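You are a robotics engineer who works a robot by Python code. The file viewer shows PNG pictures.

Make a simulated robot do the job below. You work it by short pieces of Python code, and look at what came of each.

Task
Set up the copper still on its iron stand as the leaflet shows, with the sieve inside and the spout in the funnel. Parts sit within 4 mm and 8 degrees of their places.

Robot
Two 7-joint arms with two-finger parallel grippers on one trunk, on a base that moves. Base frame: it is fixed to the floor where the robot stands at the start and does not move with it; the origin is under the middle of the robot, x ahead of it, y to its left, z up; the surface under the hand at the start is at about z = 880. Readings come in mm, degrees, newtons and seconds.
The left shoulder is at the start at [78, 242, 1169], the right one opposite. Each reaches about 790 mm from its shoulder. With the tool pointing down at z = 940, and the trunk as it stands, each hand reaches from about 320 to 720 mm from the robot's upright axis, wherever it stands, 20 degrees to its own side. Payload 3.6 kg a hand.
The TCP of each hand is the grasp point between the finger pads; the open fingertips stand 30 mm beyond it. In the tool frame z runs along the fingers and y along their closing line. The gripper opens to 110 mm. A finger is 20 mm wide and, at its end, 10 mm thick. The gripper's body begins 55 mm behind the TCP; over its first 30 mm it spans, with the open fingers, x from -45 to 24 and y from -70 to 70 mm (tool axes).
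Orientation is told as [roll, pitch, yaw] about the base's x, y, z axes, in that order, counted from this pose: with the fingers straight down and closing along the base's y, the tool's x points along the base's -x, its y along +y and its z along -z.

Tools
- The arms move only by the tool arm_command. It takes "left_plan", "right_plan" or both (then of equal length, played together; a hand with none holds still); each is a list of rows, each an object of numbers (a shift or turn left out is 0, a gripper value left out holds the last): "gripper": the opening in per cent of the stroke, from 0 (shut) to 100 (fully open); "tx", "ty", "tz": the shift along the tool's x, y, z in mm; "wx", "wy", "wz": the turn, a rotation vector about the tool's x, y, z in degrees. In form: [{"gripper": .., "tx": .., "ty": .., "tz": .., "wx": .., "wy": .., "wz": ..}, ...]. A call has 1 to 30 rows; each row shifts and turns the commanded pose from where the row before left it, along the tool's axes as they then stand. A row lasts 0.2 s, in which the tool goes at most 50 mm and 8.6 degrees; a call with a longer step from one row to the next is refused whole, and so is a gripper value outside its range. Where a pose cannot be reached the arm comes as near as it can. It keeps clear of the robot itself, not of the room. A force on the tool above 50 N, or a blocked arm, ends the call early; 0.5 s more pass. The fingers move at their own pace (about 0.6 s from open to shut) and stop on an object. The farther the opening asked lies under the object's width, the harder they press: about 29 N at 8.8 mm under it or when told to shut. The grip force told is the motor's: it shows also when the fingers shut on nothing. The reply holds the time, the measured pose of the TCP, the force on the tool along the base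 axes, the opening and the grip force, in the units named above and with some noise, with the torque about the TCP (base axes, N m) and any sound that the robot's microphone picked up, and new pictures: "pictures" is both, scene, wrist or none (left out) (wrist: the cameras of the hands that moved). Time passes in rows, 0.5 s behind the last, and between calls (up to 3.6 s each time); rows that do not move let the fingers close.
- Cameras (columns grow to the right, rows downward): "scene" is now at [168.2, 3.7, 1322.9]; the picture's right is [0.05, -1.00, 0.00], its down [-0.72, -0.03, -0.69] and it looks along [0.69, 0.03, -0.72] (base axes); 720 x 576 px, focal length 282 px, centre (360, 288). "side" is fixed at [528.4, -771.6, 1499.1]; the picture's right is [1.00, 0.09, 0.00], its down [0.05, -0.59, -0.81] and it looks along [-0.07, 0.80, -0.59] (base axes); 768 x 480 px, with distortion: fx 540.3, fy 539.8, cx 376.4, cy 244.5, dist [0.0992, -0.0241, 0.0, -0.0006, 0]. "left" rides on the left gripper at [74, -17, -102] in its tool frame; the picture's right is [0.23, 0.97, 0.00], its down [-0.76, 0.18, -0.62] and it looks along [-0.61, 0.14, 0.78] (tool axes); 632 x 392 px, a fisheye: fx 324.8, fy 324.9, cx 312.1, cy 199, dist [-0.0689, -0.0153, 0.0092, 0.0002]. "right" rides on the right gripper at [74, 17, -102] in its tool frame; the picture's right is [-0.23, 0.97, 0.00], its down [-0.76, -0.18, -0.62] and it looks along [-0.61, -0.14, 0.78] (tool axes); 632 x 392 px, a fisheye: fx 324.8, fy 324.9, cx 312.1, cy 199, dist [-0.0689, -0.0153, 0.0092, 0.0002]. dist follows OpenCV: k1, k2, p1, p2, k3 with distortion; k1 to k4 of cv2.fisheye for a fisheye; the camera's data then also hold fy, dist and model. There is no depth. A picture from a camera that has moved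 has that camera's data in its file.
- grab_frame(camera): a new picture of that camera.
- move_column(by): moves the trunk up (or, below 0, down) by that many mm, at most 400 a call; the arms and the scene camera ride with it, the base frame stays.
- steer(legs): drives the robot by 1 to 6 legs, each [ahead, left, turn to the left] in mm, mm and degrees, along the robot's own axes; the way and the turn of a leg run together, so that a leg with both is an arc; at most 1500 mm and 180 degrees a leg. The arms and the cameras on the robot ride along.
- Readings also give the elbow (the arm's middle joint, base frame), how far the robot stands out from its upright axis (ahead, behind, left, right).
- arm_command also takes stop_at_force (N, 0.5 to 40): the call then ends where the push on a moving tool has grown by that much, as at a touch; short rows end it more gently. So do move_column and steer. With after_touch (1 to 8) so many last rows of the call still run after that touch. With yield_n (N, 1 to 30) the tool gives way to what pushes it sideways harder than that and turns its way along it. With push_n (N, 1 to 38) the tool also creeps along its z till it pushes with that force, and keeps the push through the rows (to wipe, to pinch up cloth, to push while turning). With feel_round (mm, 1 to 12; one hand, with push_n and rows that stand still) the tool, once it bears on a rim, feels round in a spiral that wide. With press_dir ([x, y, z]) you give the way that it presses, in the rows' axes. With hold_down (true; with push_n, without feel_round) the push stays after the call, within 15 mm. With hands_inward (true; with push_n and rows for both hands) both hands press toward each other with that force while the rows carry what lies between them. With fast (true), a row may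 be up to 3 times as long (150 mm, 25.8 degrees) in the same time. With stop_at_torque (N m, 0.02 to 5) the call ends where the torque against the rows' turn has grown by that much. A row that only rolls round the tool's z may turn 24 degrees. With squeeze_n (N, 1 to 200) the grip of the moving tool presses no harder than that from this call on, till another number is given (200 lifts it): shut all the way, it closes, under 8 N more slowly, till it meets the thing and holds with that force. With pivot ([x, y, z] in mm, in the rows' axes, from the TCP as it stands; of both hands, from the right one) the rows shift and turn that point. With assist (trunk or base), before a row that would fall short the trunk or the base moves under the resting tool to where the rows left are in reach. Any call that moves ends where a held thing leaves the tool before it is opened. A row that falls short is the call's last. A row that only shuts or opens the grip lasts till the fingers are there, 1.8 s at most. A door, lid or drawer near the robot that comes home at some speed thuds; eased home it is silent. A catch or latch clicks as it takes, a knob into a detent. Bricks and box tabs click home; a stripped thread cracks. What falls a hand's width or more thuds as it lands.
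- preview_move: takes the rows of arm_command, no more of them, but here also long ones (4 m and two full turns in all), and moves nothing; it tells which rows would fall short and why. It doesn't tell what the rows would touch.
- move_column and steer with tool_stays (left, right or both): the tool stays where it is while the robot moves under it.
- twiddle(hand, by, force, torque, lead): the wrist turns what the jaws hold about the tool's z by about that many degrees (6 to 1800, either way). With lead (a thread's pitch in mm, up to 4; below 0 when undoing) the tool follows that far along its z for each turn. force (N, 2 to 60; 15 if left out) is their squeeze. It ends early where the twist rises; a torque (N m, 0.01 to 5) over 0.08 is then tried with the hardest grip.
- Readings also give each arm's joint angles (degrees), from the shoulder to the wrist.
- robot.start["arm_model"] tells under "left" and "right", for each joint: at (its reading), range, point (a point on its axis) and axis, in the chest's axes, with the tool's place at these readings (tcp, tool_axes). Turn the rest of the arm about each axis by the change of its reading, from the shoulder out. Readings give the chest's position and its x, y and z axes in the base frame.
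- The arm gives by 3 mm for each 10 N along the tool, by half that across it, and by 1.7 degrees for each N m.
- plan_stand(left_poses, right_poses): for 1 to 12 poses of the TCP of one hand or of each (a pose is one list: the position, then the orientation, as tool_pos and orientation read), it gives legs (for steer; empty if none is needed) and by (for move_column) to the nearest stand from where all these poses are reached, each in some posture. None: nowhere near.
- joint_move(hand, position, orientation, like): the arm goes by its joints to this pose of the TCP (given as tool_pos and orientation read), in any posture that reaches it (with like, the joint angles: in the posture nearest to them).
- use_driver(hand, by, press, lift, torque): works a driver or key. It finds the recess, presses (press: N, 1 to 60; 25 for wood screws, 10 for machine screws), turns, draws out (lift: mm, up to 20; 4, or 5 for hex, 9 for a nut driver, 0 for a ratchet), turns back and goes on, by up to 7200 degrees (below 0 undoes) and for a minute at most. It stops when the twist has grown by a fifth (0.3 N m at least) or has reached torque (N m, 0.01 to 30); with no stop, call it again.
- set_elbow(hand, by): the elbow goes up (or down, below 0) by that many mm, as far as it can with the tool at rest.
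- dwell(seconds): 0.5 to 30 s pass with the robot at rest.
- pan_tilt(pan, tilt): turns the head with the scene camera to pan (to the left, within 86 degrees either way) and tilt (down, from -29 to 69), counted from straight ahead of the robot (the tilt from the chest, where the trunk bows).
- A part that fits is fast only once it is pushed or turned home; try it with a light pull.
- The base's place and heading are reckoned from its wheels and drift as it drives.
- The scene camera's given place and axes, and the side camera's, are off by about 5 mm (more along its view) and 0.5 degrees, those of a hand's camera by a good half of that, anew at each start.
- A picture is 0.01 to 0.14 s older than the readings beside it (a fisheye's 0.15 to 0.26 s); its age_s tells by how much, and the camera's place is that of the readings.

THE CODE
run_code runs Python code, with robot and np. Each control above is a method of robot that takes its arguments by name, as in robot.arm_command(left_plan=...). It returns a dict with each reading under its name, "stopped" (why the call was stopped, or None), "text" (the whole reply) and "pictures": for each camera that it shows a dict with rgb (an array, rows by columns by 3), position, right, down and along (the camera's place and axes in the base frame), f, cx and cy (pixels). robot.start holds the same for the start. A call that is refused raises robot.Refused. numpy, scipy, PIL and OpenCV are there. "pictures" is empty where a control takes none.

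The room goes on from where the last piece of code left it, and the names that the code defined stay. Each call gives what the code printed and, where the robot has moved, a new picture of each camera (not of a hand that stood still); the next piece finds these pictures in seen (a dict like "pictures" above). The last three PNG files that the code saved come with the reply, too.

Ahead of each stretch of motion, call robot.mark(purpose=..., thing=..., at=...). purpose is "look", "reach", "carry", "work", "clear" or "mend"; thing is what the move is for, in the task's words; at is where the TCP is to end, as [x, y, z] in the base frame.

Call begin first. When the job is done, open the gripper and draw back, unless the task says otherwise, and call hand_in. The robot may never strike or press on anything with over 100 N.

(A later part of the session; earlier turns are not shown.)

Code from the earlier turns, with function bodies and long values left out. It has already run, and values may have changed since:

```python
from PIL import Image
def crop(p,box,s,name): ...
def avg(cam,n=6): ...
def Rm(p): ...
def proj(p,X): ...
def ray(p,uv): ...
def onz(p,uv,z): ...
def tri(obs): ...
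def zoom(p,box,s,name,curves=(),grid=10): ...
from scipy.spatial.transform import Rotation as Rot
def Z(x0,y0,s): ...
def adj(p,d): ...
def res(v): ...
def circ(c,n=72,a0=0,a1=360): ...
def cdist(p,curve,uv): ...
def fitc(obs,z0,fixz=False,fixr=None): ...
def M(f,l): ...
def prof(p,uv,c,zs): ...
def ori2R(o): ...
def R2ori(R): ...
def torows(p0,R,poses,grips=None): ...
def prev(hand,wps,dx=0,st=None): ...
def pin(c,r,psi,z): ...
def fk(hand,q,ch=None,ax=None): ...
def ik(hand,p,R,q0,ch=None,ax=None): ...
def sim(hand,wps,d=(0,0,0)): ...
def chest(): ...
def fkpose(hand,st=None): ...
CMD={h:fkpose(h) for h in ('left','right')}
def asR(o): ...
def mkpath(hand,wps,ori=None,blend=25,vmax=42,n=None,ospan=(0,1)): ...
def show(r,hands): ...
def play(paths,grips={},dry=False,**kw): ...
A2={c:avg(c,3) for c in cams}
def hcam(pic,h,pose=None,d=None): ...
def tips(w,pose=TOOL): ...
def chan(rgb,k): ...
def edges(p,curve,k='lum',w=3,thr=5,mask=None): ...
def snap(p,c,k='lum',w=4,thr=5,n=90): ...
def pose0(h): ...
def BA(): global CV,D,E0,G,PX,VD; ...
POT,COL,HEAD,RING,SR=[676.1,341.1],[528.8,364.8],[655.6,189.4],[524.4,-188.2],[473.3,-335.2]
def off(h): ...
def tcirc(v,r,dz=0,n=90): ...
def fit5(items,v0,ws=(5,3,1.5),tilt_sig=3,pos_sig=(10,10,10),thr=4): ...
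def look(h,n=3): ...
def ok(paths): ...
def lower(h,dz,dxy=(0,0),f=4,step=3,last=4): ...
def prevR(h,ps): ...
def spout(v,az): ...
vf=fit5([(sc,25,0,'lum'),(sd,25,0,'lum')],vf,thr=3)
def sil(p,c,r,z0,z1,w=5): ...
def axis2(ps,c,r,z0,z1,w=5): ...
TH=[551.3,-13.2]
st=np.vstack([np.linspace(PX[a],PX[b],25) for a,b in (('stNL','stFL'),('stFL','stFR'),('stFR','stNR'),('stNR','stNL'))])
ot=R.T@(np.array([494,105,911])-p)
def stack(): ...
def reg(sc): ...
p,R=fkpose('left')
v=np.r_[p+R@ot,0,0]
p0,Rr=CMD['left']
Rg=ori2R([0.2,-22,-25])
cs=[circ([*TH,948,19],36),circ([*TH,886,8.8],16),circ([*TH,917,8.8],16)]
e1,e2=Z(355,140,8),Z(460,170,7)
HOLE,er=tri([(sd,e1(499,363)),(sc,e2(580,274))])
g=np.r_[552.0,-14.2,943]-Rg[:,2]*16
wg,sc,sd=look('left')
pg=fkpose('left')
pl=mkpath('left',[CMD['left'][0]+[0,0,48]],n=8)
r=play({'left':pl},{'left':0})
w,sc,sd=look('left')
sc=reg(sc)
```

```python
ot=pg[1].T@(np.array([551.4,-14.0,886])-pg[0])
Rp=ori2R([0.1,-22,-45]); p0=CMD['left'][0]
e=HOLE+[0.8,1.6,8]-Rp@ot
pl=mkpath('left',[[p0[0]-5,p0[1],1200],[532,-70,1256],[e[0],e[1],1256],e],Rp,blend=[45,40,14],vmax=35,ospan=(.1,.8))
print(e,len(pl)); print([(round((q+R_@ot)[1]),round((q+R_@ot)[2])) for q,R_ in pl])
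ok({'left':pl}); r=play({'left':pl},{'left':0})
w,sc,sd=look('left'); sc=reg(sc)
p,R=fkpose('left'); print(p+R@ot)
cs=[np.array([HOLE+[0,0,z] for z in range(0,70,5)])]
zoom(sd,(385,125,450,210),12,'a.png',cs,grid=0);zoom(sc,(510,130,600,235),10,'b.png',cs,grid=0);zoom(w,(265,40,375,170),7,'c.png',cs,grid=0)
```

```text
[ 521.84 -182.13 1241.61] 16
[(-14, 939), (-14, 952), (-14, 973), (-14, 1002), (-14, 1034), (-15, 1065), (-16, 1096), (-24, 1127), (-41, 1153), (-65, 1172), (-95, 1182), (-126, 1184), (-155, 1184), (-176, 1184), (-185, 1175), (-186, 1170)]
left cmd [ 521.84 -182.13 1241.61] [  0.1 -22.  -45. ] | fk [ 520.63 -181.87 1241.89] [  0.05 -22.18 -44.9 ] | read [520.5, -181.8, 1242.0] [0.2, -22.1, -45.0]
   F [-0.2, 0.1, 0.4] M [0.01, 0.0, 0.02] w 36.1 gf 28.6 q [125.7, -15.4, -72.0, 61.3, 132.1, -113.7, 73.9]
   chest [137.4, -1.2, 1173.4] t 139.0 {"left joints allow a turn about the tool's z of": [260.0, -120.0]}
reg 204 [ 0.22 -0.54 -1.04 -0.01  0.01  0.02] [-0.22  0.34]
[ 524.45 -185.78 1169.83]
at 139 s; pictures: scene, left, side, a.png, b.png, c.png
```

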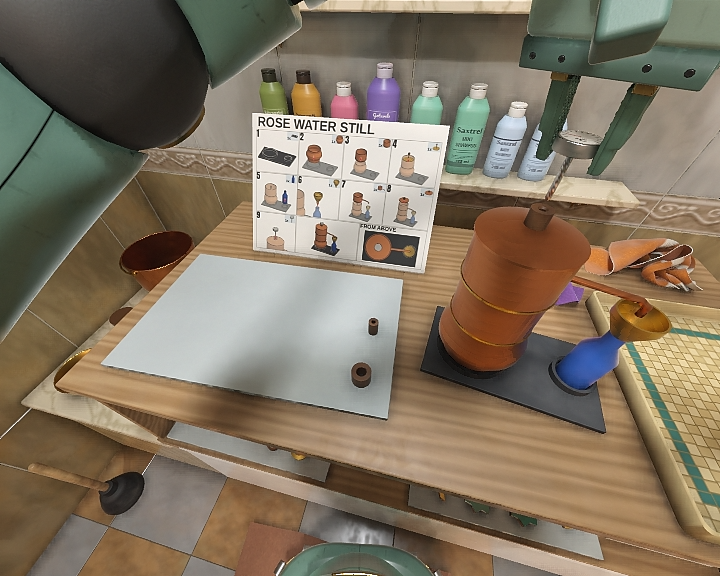

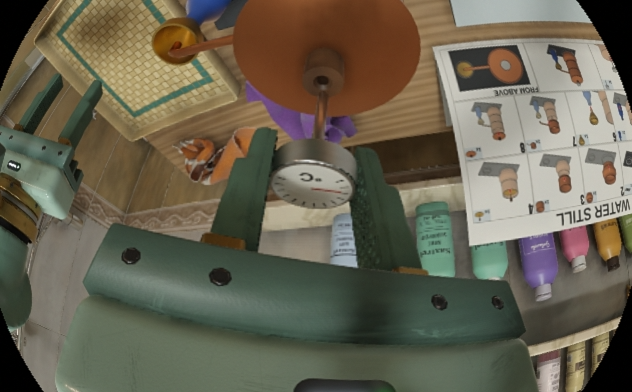

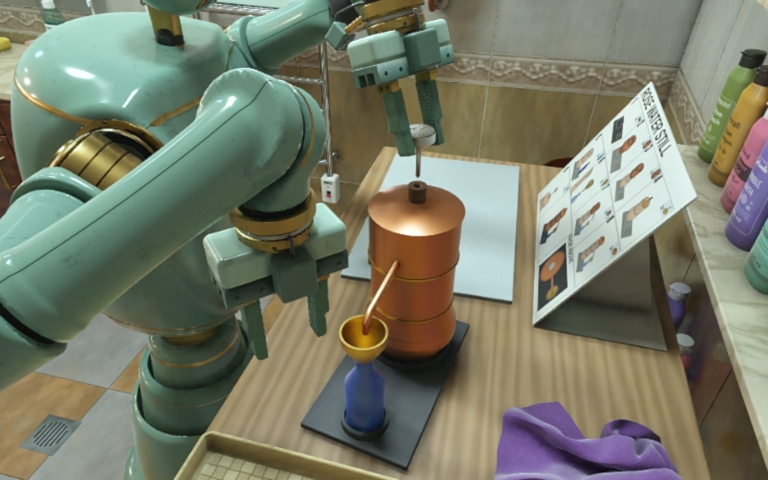

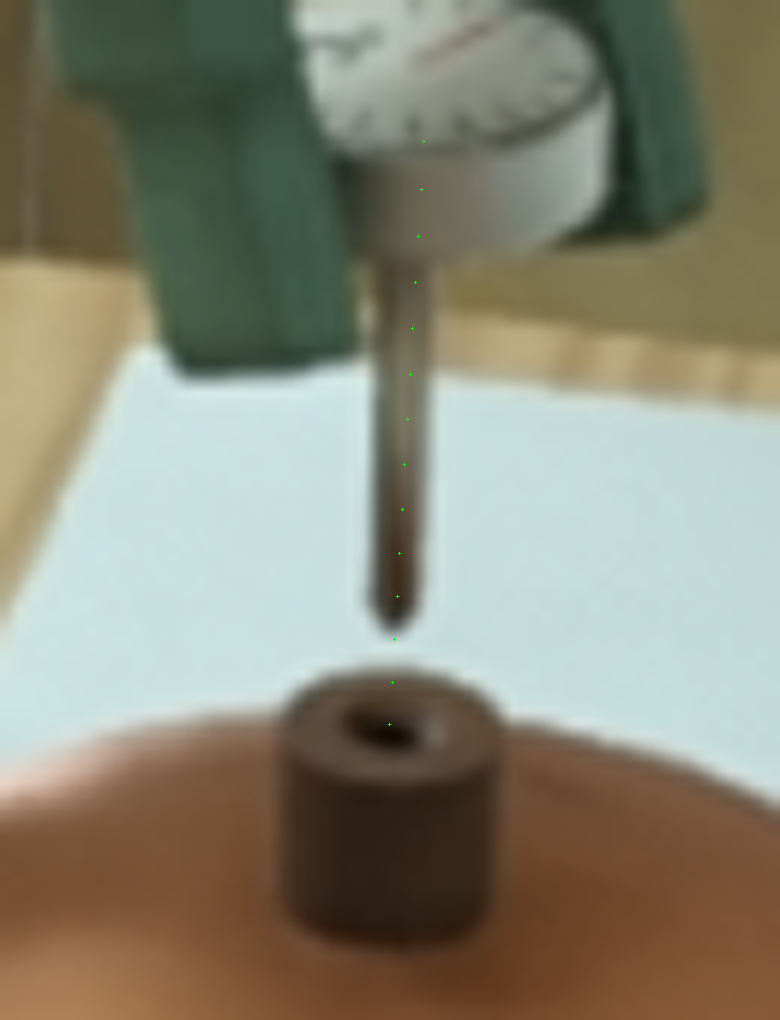

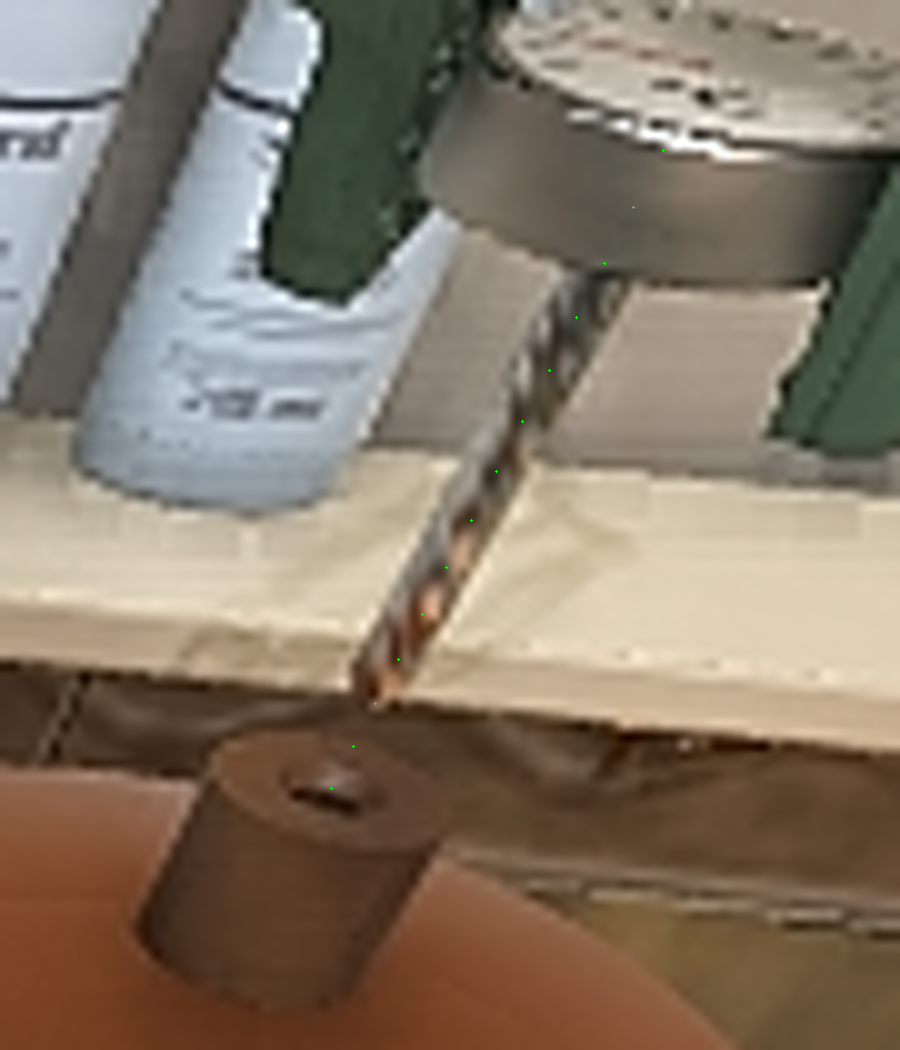

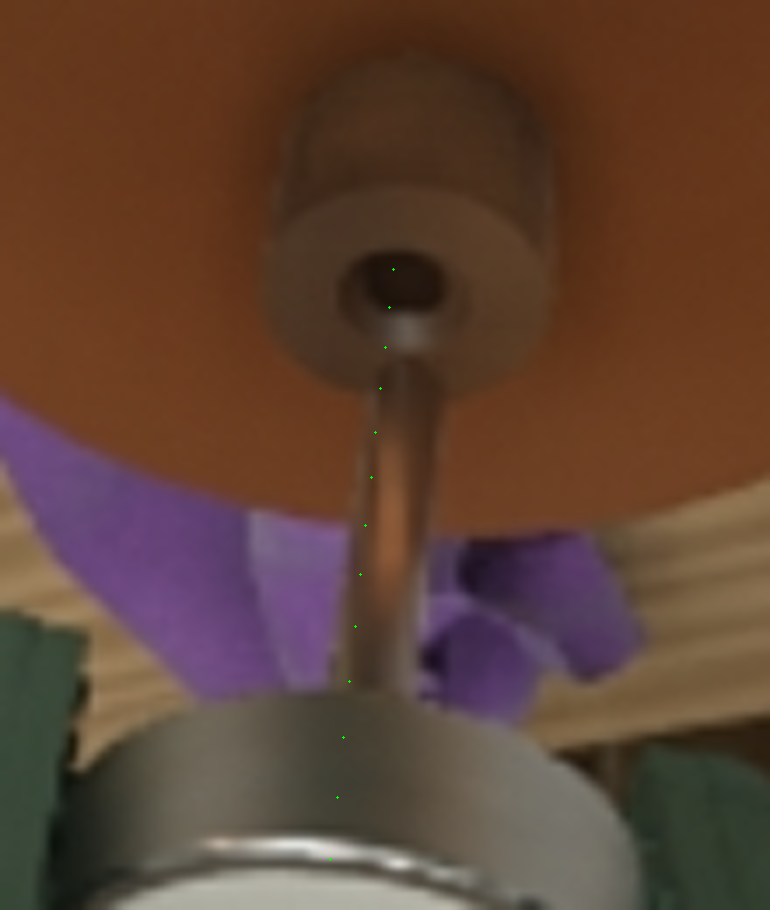

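```python
p,R=CMD['left']; tip=p+R@ot
R2=Rot.from_euler('y',0.7,degrees=True).as_matrix()@R
p2=tip+[0.2,-0.8,0]-R2@ot
zs=[2,5,8,10,12,14,17]+list(np.linspace(21,57,10))+[59.5,61.5,63,64.5,64.5,64.5]
r=play({'left':[(p2-[0,0,z],R2) for z in zs]},stop_at_force=3)
w,sc,sd=look('left'); sc=reg(sc)
p,R=fkpose('left'); print(p+R@ot); stack()
zoom(sd,(385,135,450,220),10,'a.png',cs,grid=0);zoom(sc,(500,150,600,245),9,'b.png',cs,grid=0)
```

```text
STOPPED stopped in row 20 (left hand): the force on the tool changed by as much as was asked; the commanded pose now lies on the row's line, as far along as the tool got
left cmd [ 520.23 -184.27 1182.21] [ -0.43 -21.76 -44.73] | fk [ 520.23 -184.27 1182.21] [ -0.43 -21.76 -44.73] | read [519.3, -184.2, 1181.9] [-0.2, -21.7, -44.7]
   F [-0.7, -0.2, -0.1] M [0.01, -0.01, 0.0] w 36.1 gf 29.0 q [118.9, -13.3, -75.6, 70.3, 125.2, -107.6, 75.9]
   chest [137.4, -1.1, 1173.4] t 143.4 {"left joints allow a turn about the tool's z of": [260.0, -130.0], 'stopped in row 20 (left hand)': "the force on the tool changed by as much as was asked; the commanded pose now lies on the row's line, as far along as the tool got"}
reg 186 [ 0.39 -0.35 -1.14  0.01 -0.    0.02] [-0.27  0.33]
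[ 523.29 -188.21 1110.11]
pot (array([ 526.77, -190.58]), [np.float64(66.7), np.float64(65.9)]) 
col (array([ 524.91, -189.76]), [np.float64(57.7), np.float64(58.1)]) 
head (array([ 524.45, -188.18]), [np.float64(60.3), np.float64(60.0)])
at 143 s; pictures: scene, left, side, a.png, b.png
```

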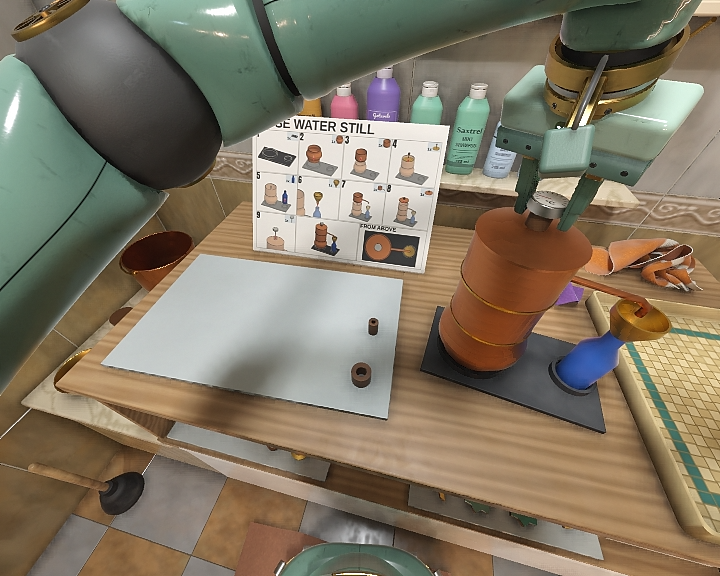

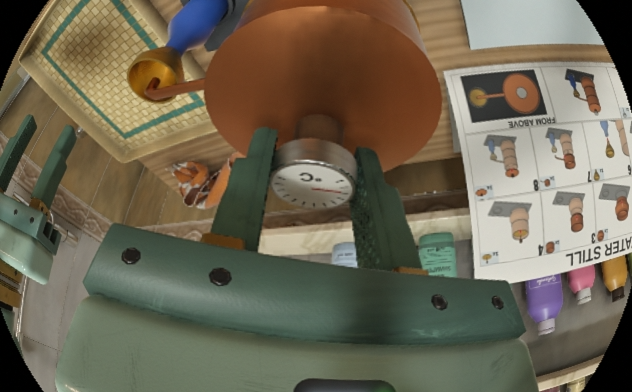

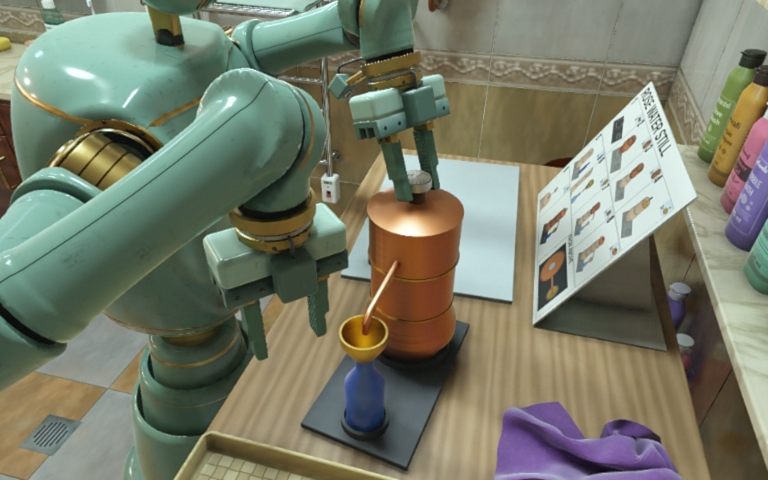

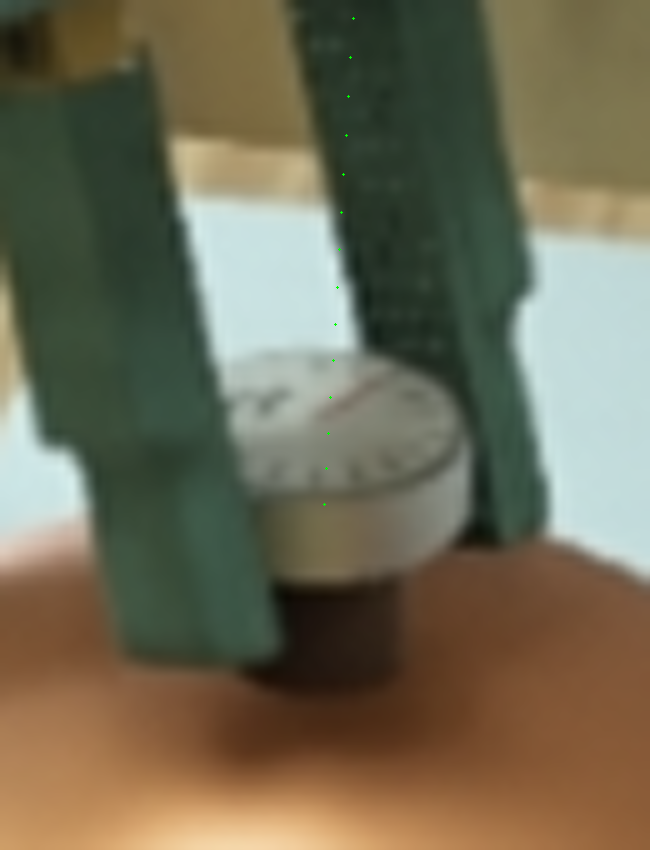

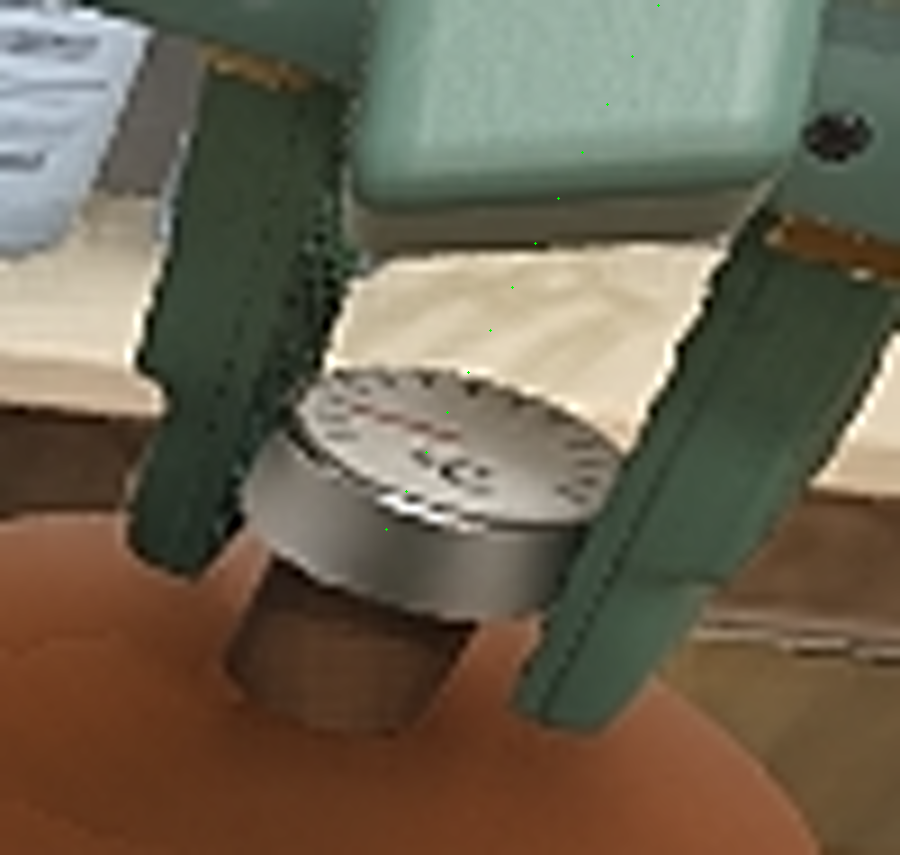

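```python
p0,Rr=CMD['left']
pl=mkpath('left',[p0+[-6,6,52],[480,90,1215]],ori2R([0,-22,-30]),blend=20,vmax=38,ospan=(.3,1))
ok({'left':pl})
robot.mark(purpose='clear',thing='thermometer',at=[480,90,1215])
r=play({'left':[(p0,Rr)]},{'left':58})
r=play({'left':pl})
w,sc,sd=look('left',6); sc=reg(sc); stack()
print('bottle',axis2([sc,sd],SR,24.2,905,955))
vf=fit5([(sc,25,0,'lum'),(sd,25,0,'lum')],vf,thr=3)
cs=[st,circ([*RING,1127,62.4]),circ([*RING,1172.5,18.5],24),circ([*SR,1051,25],24)]
zoom(sd,(295,160,480,475),4,'a.png',cs,grid=0);zoom(sc,(410,180,690,440),5,'b.png',cs,grid=0)
Image.fromarray(np.clip(abs(sc['rgb'].astype(int)-A2['scene']['rgb'])*3,0,255).astype(np.uint8)).save('c.png')
```

```text
left cmd [ 520.23 -184.27 1182.21] [ -0.43 -21.76 -44.73] | fk [ 520.7  -183.57 1181.19] [ -0.41 -21.66 -44.71] | read [519.5, -183.7, 1181.6] [-0.2, -21.7, -44.8]
   F [0.2, -0.8, 0.0] M [0.02, -0.02, -0.02] w 64.5 gf 0.1 q [118.8, -13.2, -75.7, 70.4, 125.2, -107.6, 75.9]
   chest [137.4, -1.1, 1173.4] t 144.1 {'left_mean force': [0.03, -0.39, 0.49], 'right_mean force': [0.13, -0.21, 0.22], "left joints allow a turn about the tool's z of": [260.0, -130.0]}
left cmd [ 480.   90. 1215.] [ -0. -22. -30.] | fk [ 482.2    90.51 1216.2 ] [  0.28 -21.88 -30.17] | read [482.7, 90.7, 1215.1] [0.3, -21.9, -30.2]
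   F [0.1, -0.2, 0.7] M [0.0, 0.01, 0.0] w 64.5 gf 0.0 q [127.0, 35.5, -75.6, 116.9, 144.1, -114.3, 93.8]
   chest [137.4, -1.0, 1173.2] t 146.9 {"left joints allow a turn about the tool's z of": [300.0, -110.0]}
reg 169 [ 0.19 -0.49 -0.97 -0.01  0.01  0.02] [-0.3   0.24]
pot (array([ 526.72, -190.48]), [np.float64(66.7), np.float64(65.8)]) 
col (array([ 524.96, -190.04]), [np.float64(57.5), np.float64(58.0)]) 
head (array([ 524.45, -188.3 ]), [np.float64(60.3), np.float64(60.0)])
bottle (array([ 473.79, -336.36]), [np.float64(24.5), np.float64(24.2)])
fit [ 473.02 -337.36 1051.12   -0.03   -0.47] [(66, 0.36), (89, 0.1)]
at 147 s; pictures: scene, left, side, a.png, b.png, c.png
```

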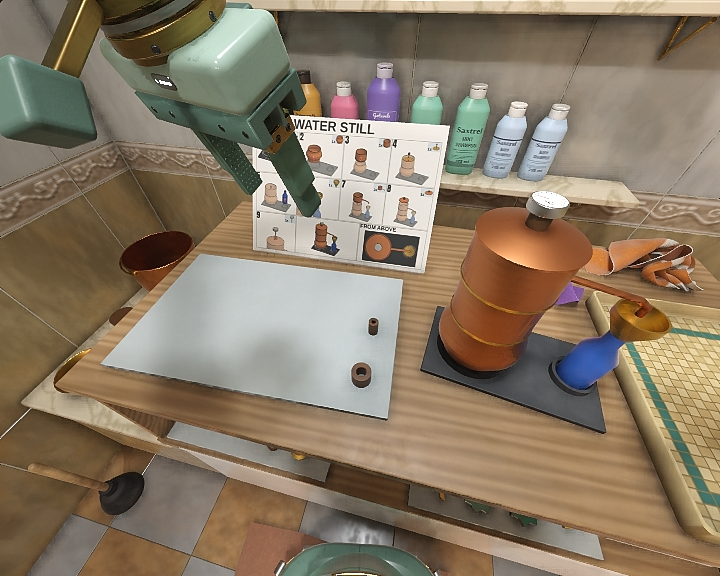

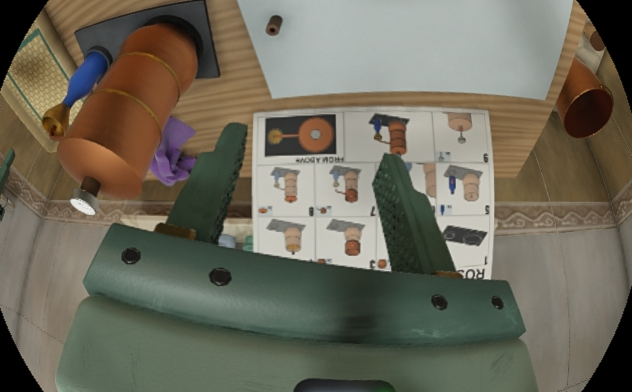

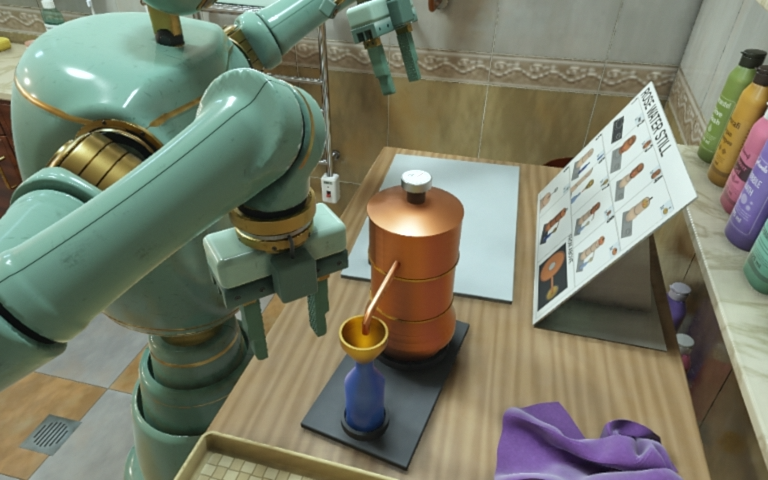

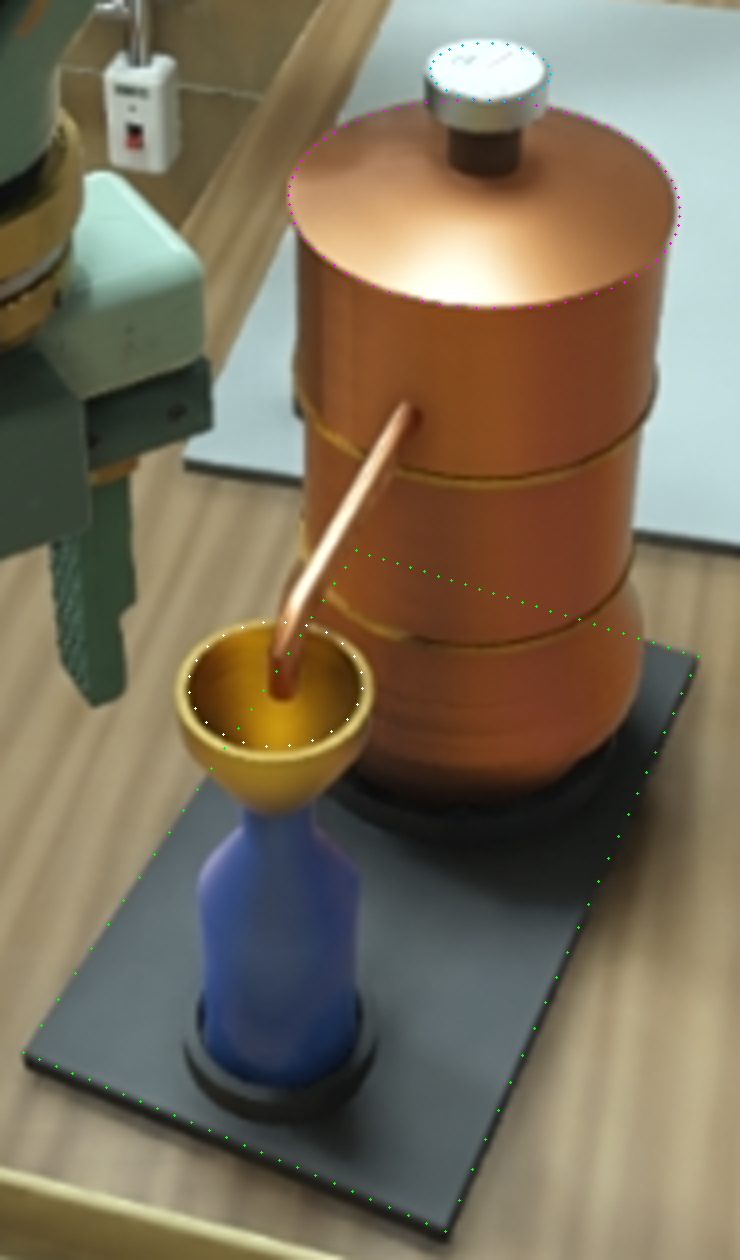

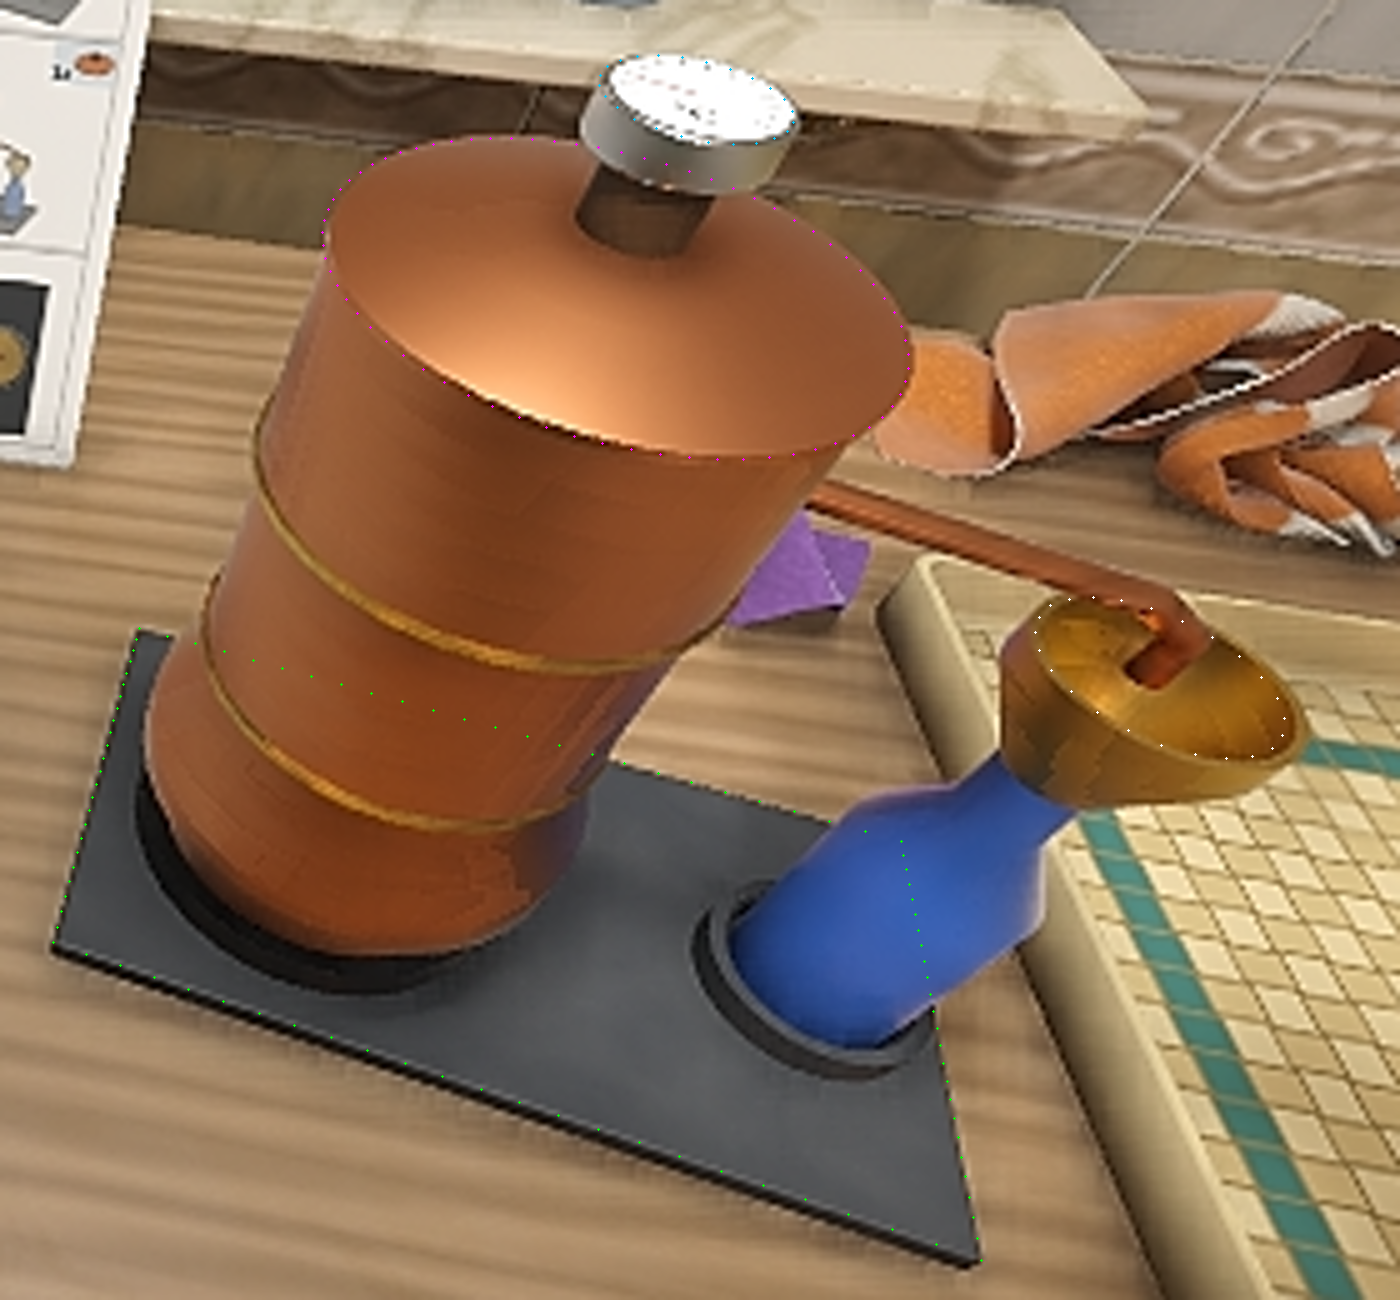

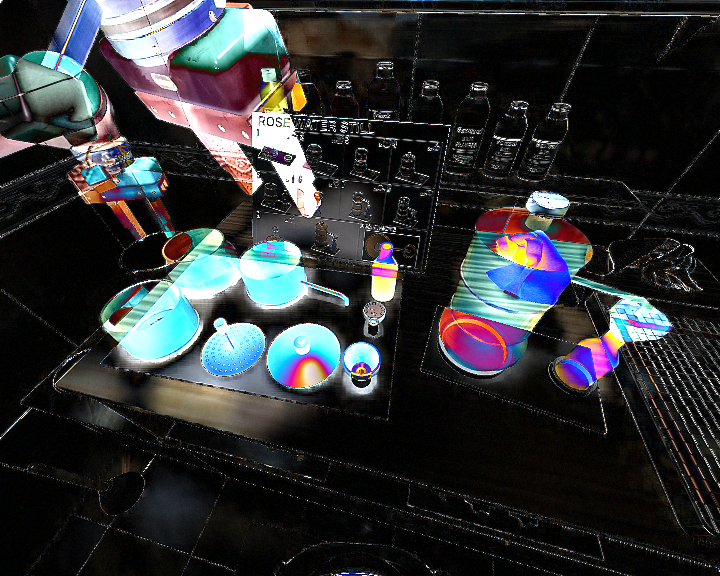

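Request:
hand_in()

```text
Handed in.
```

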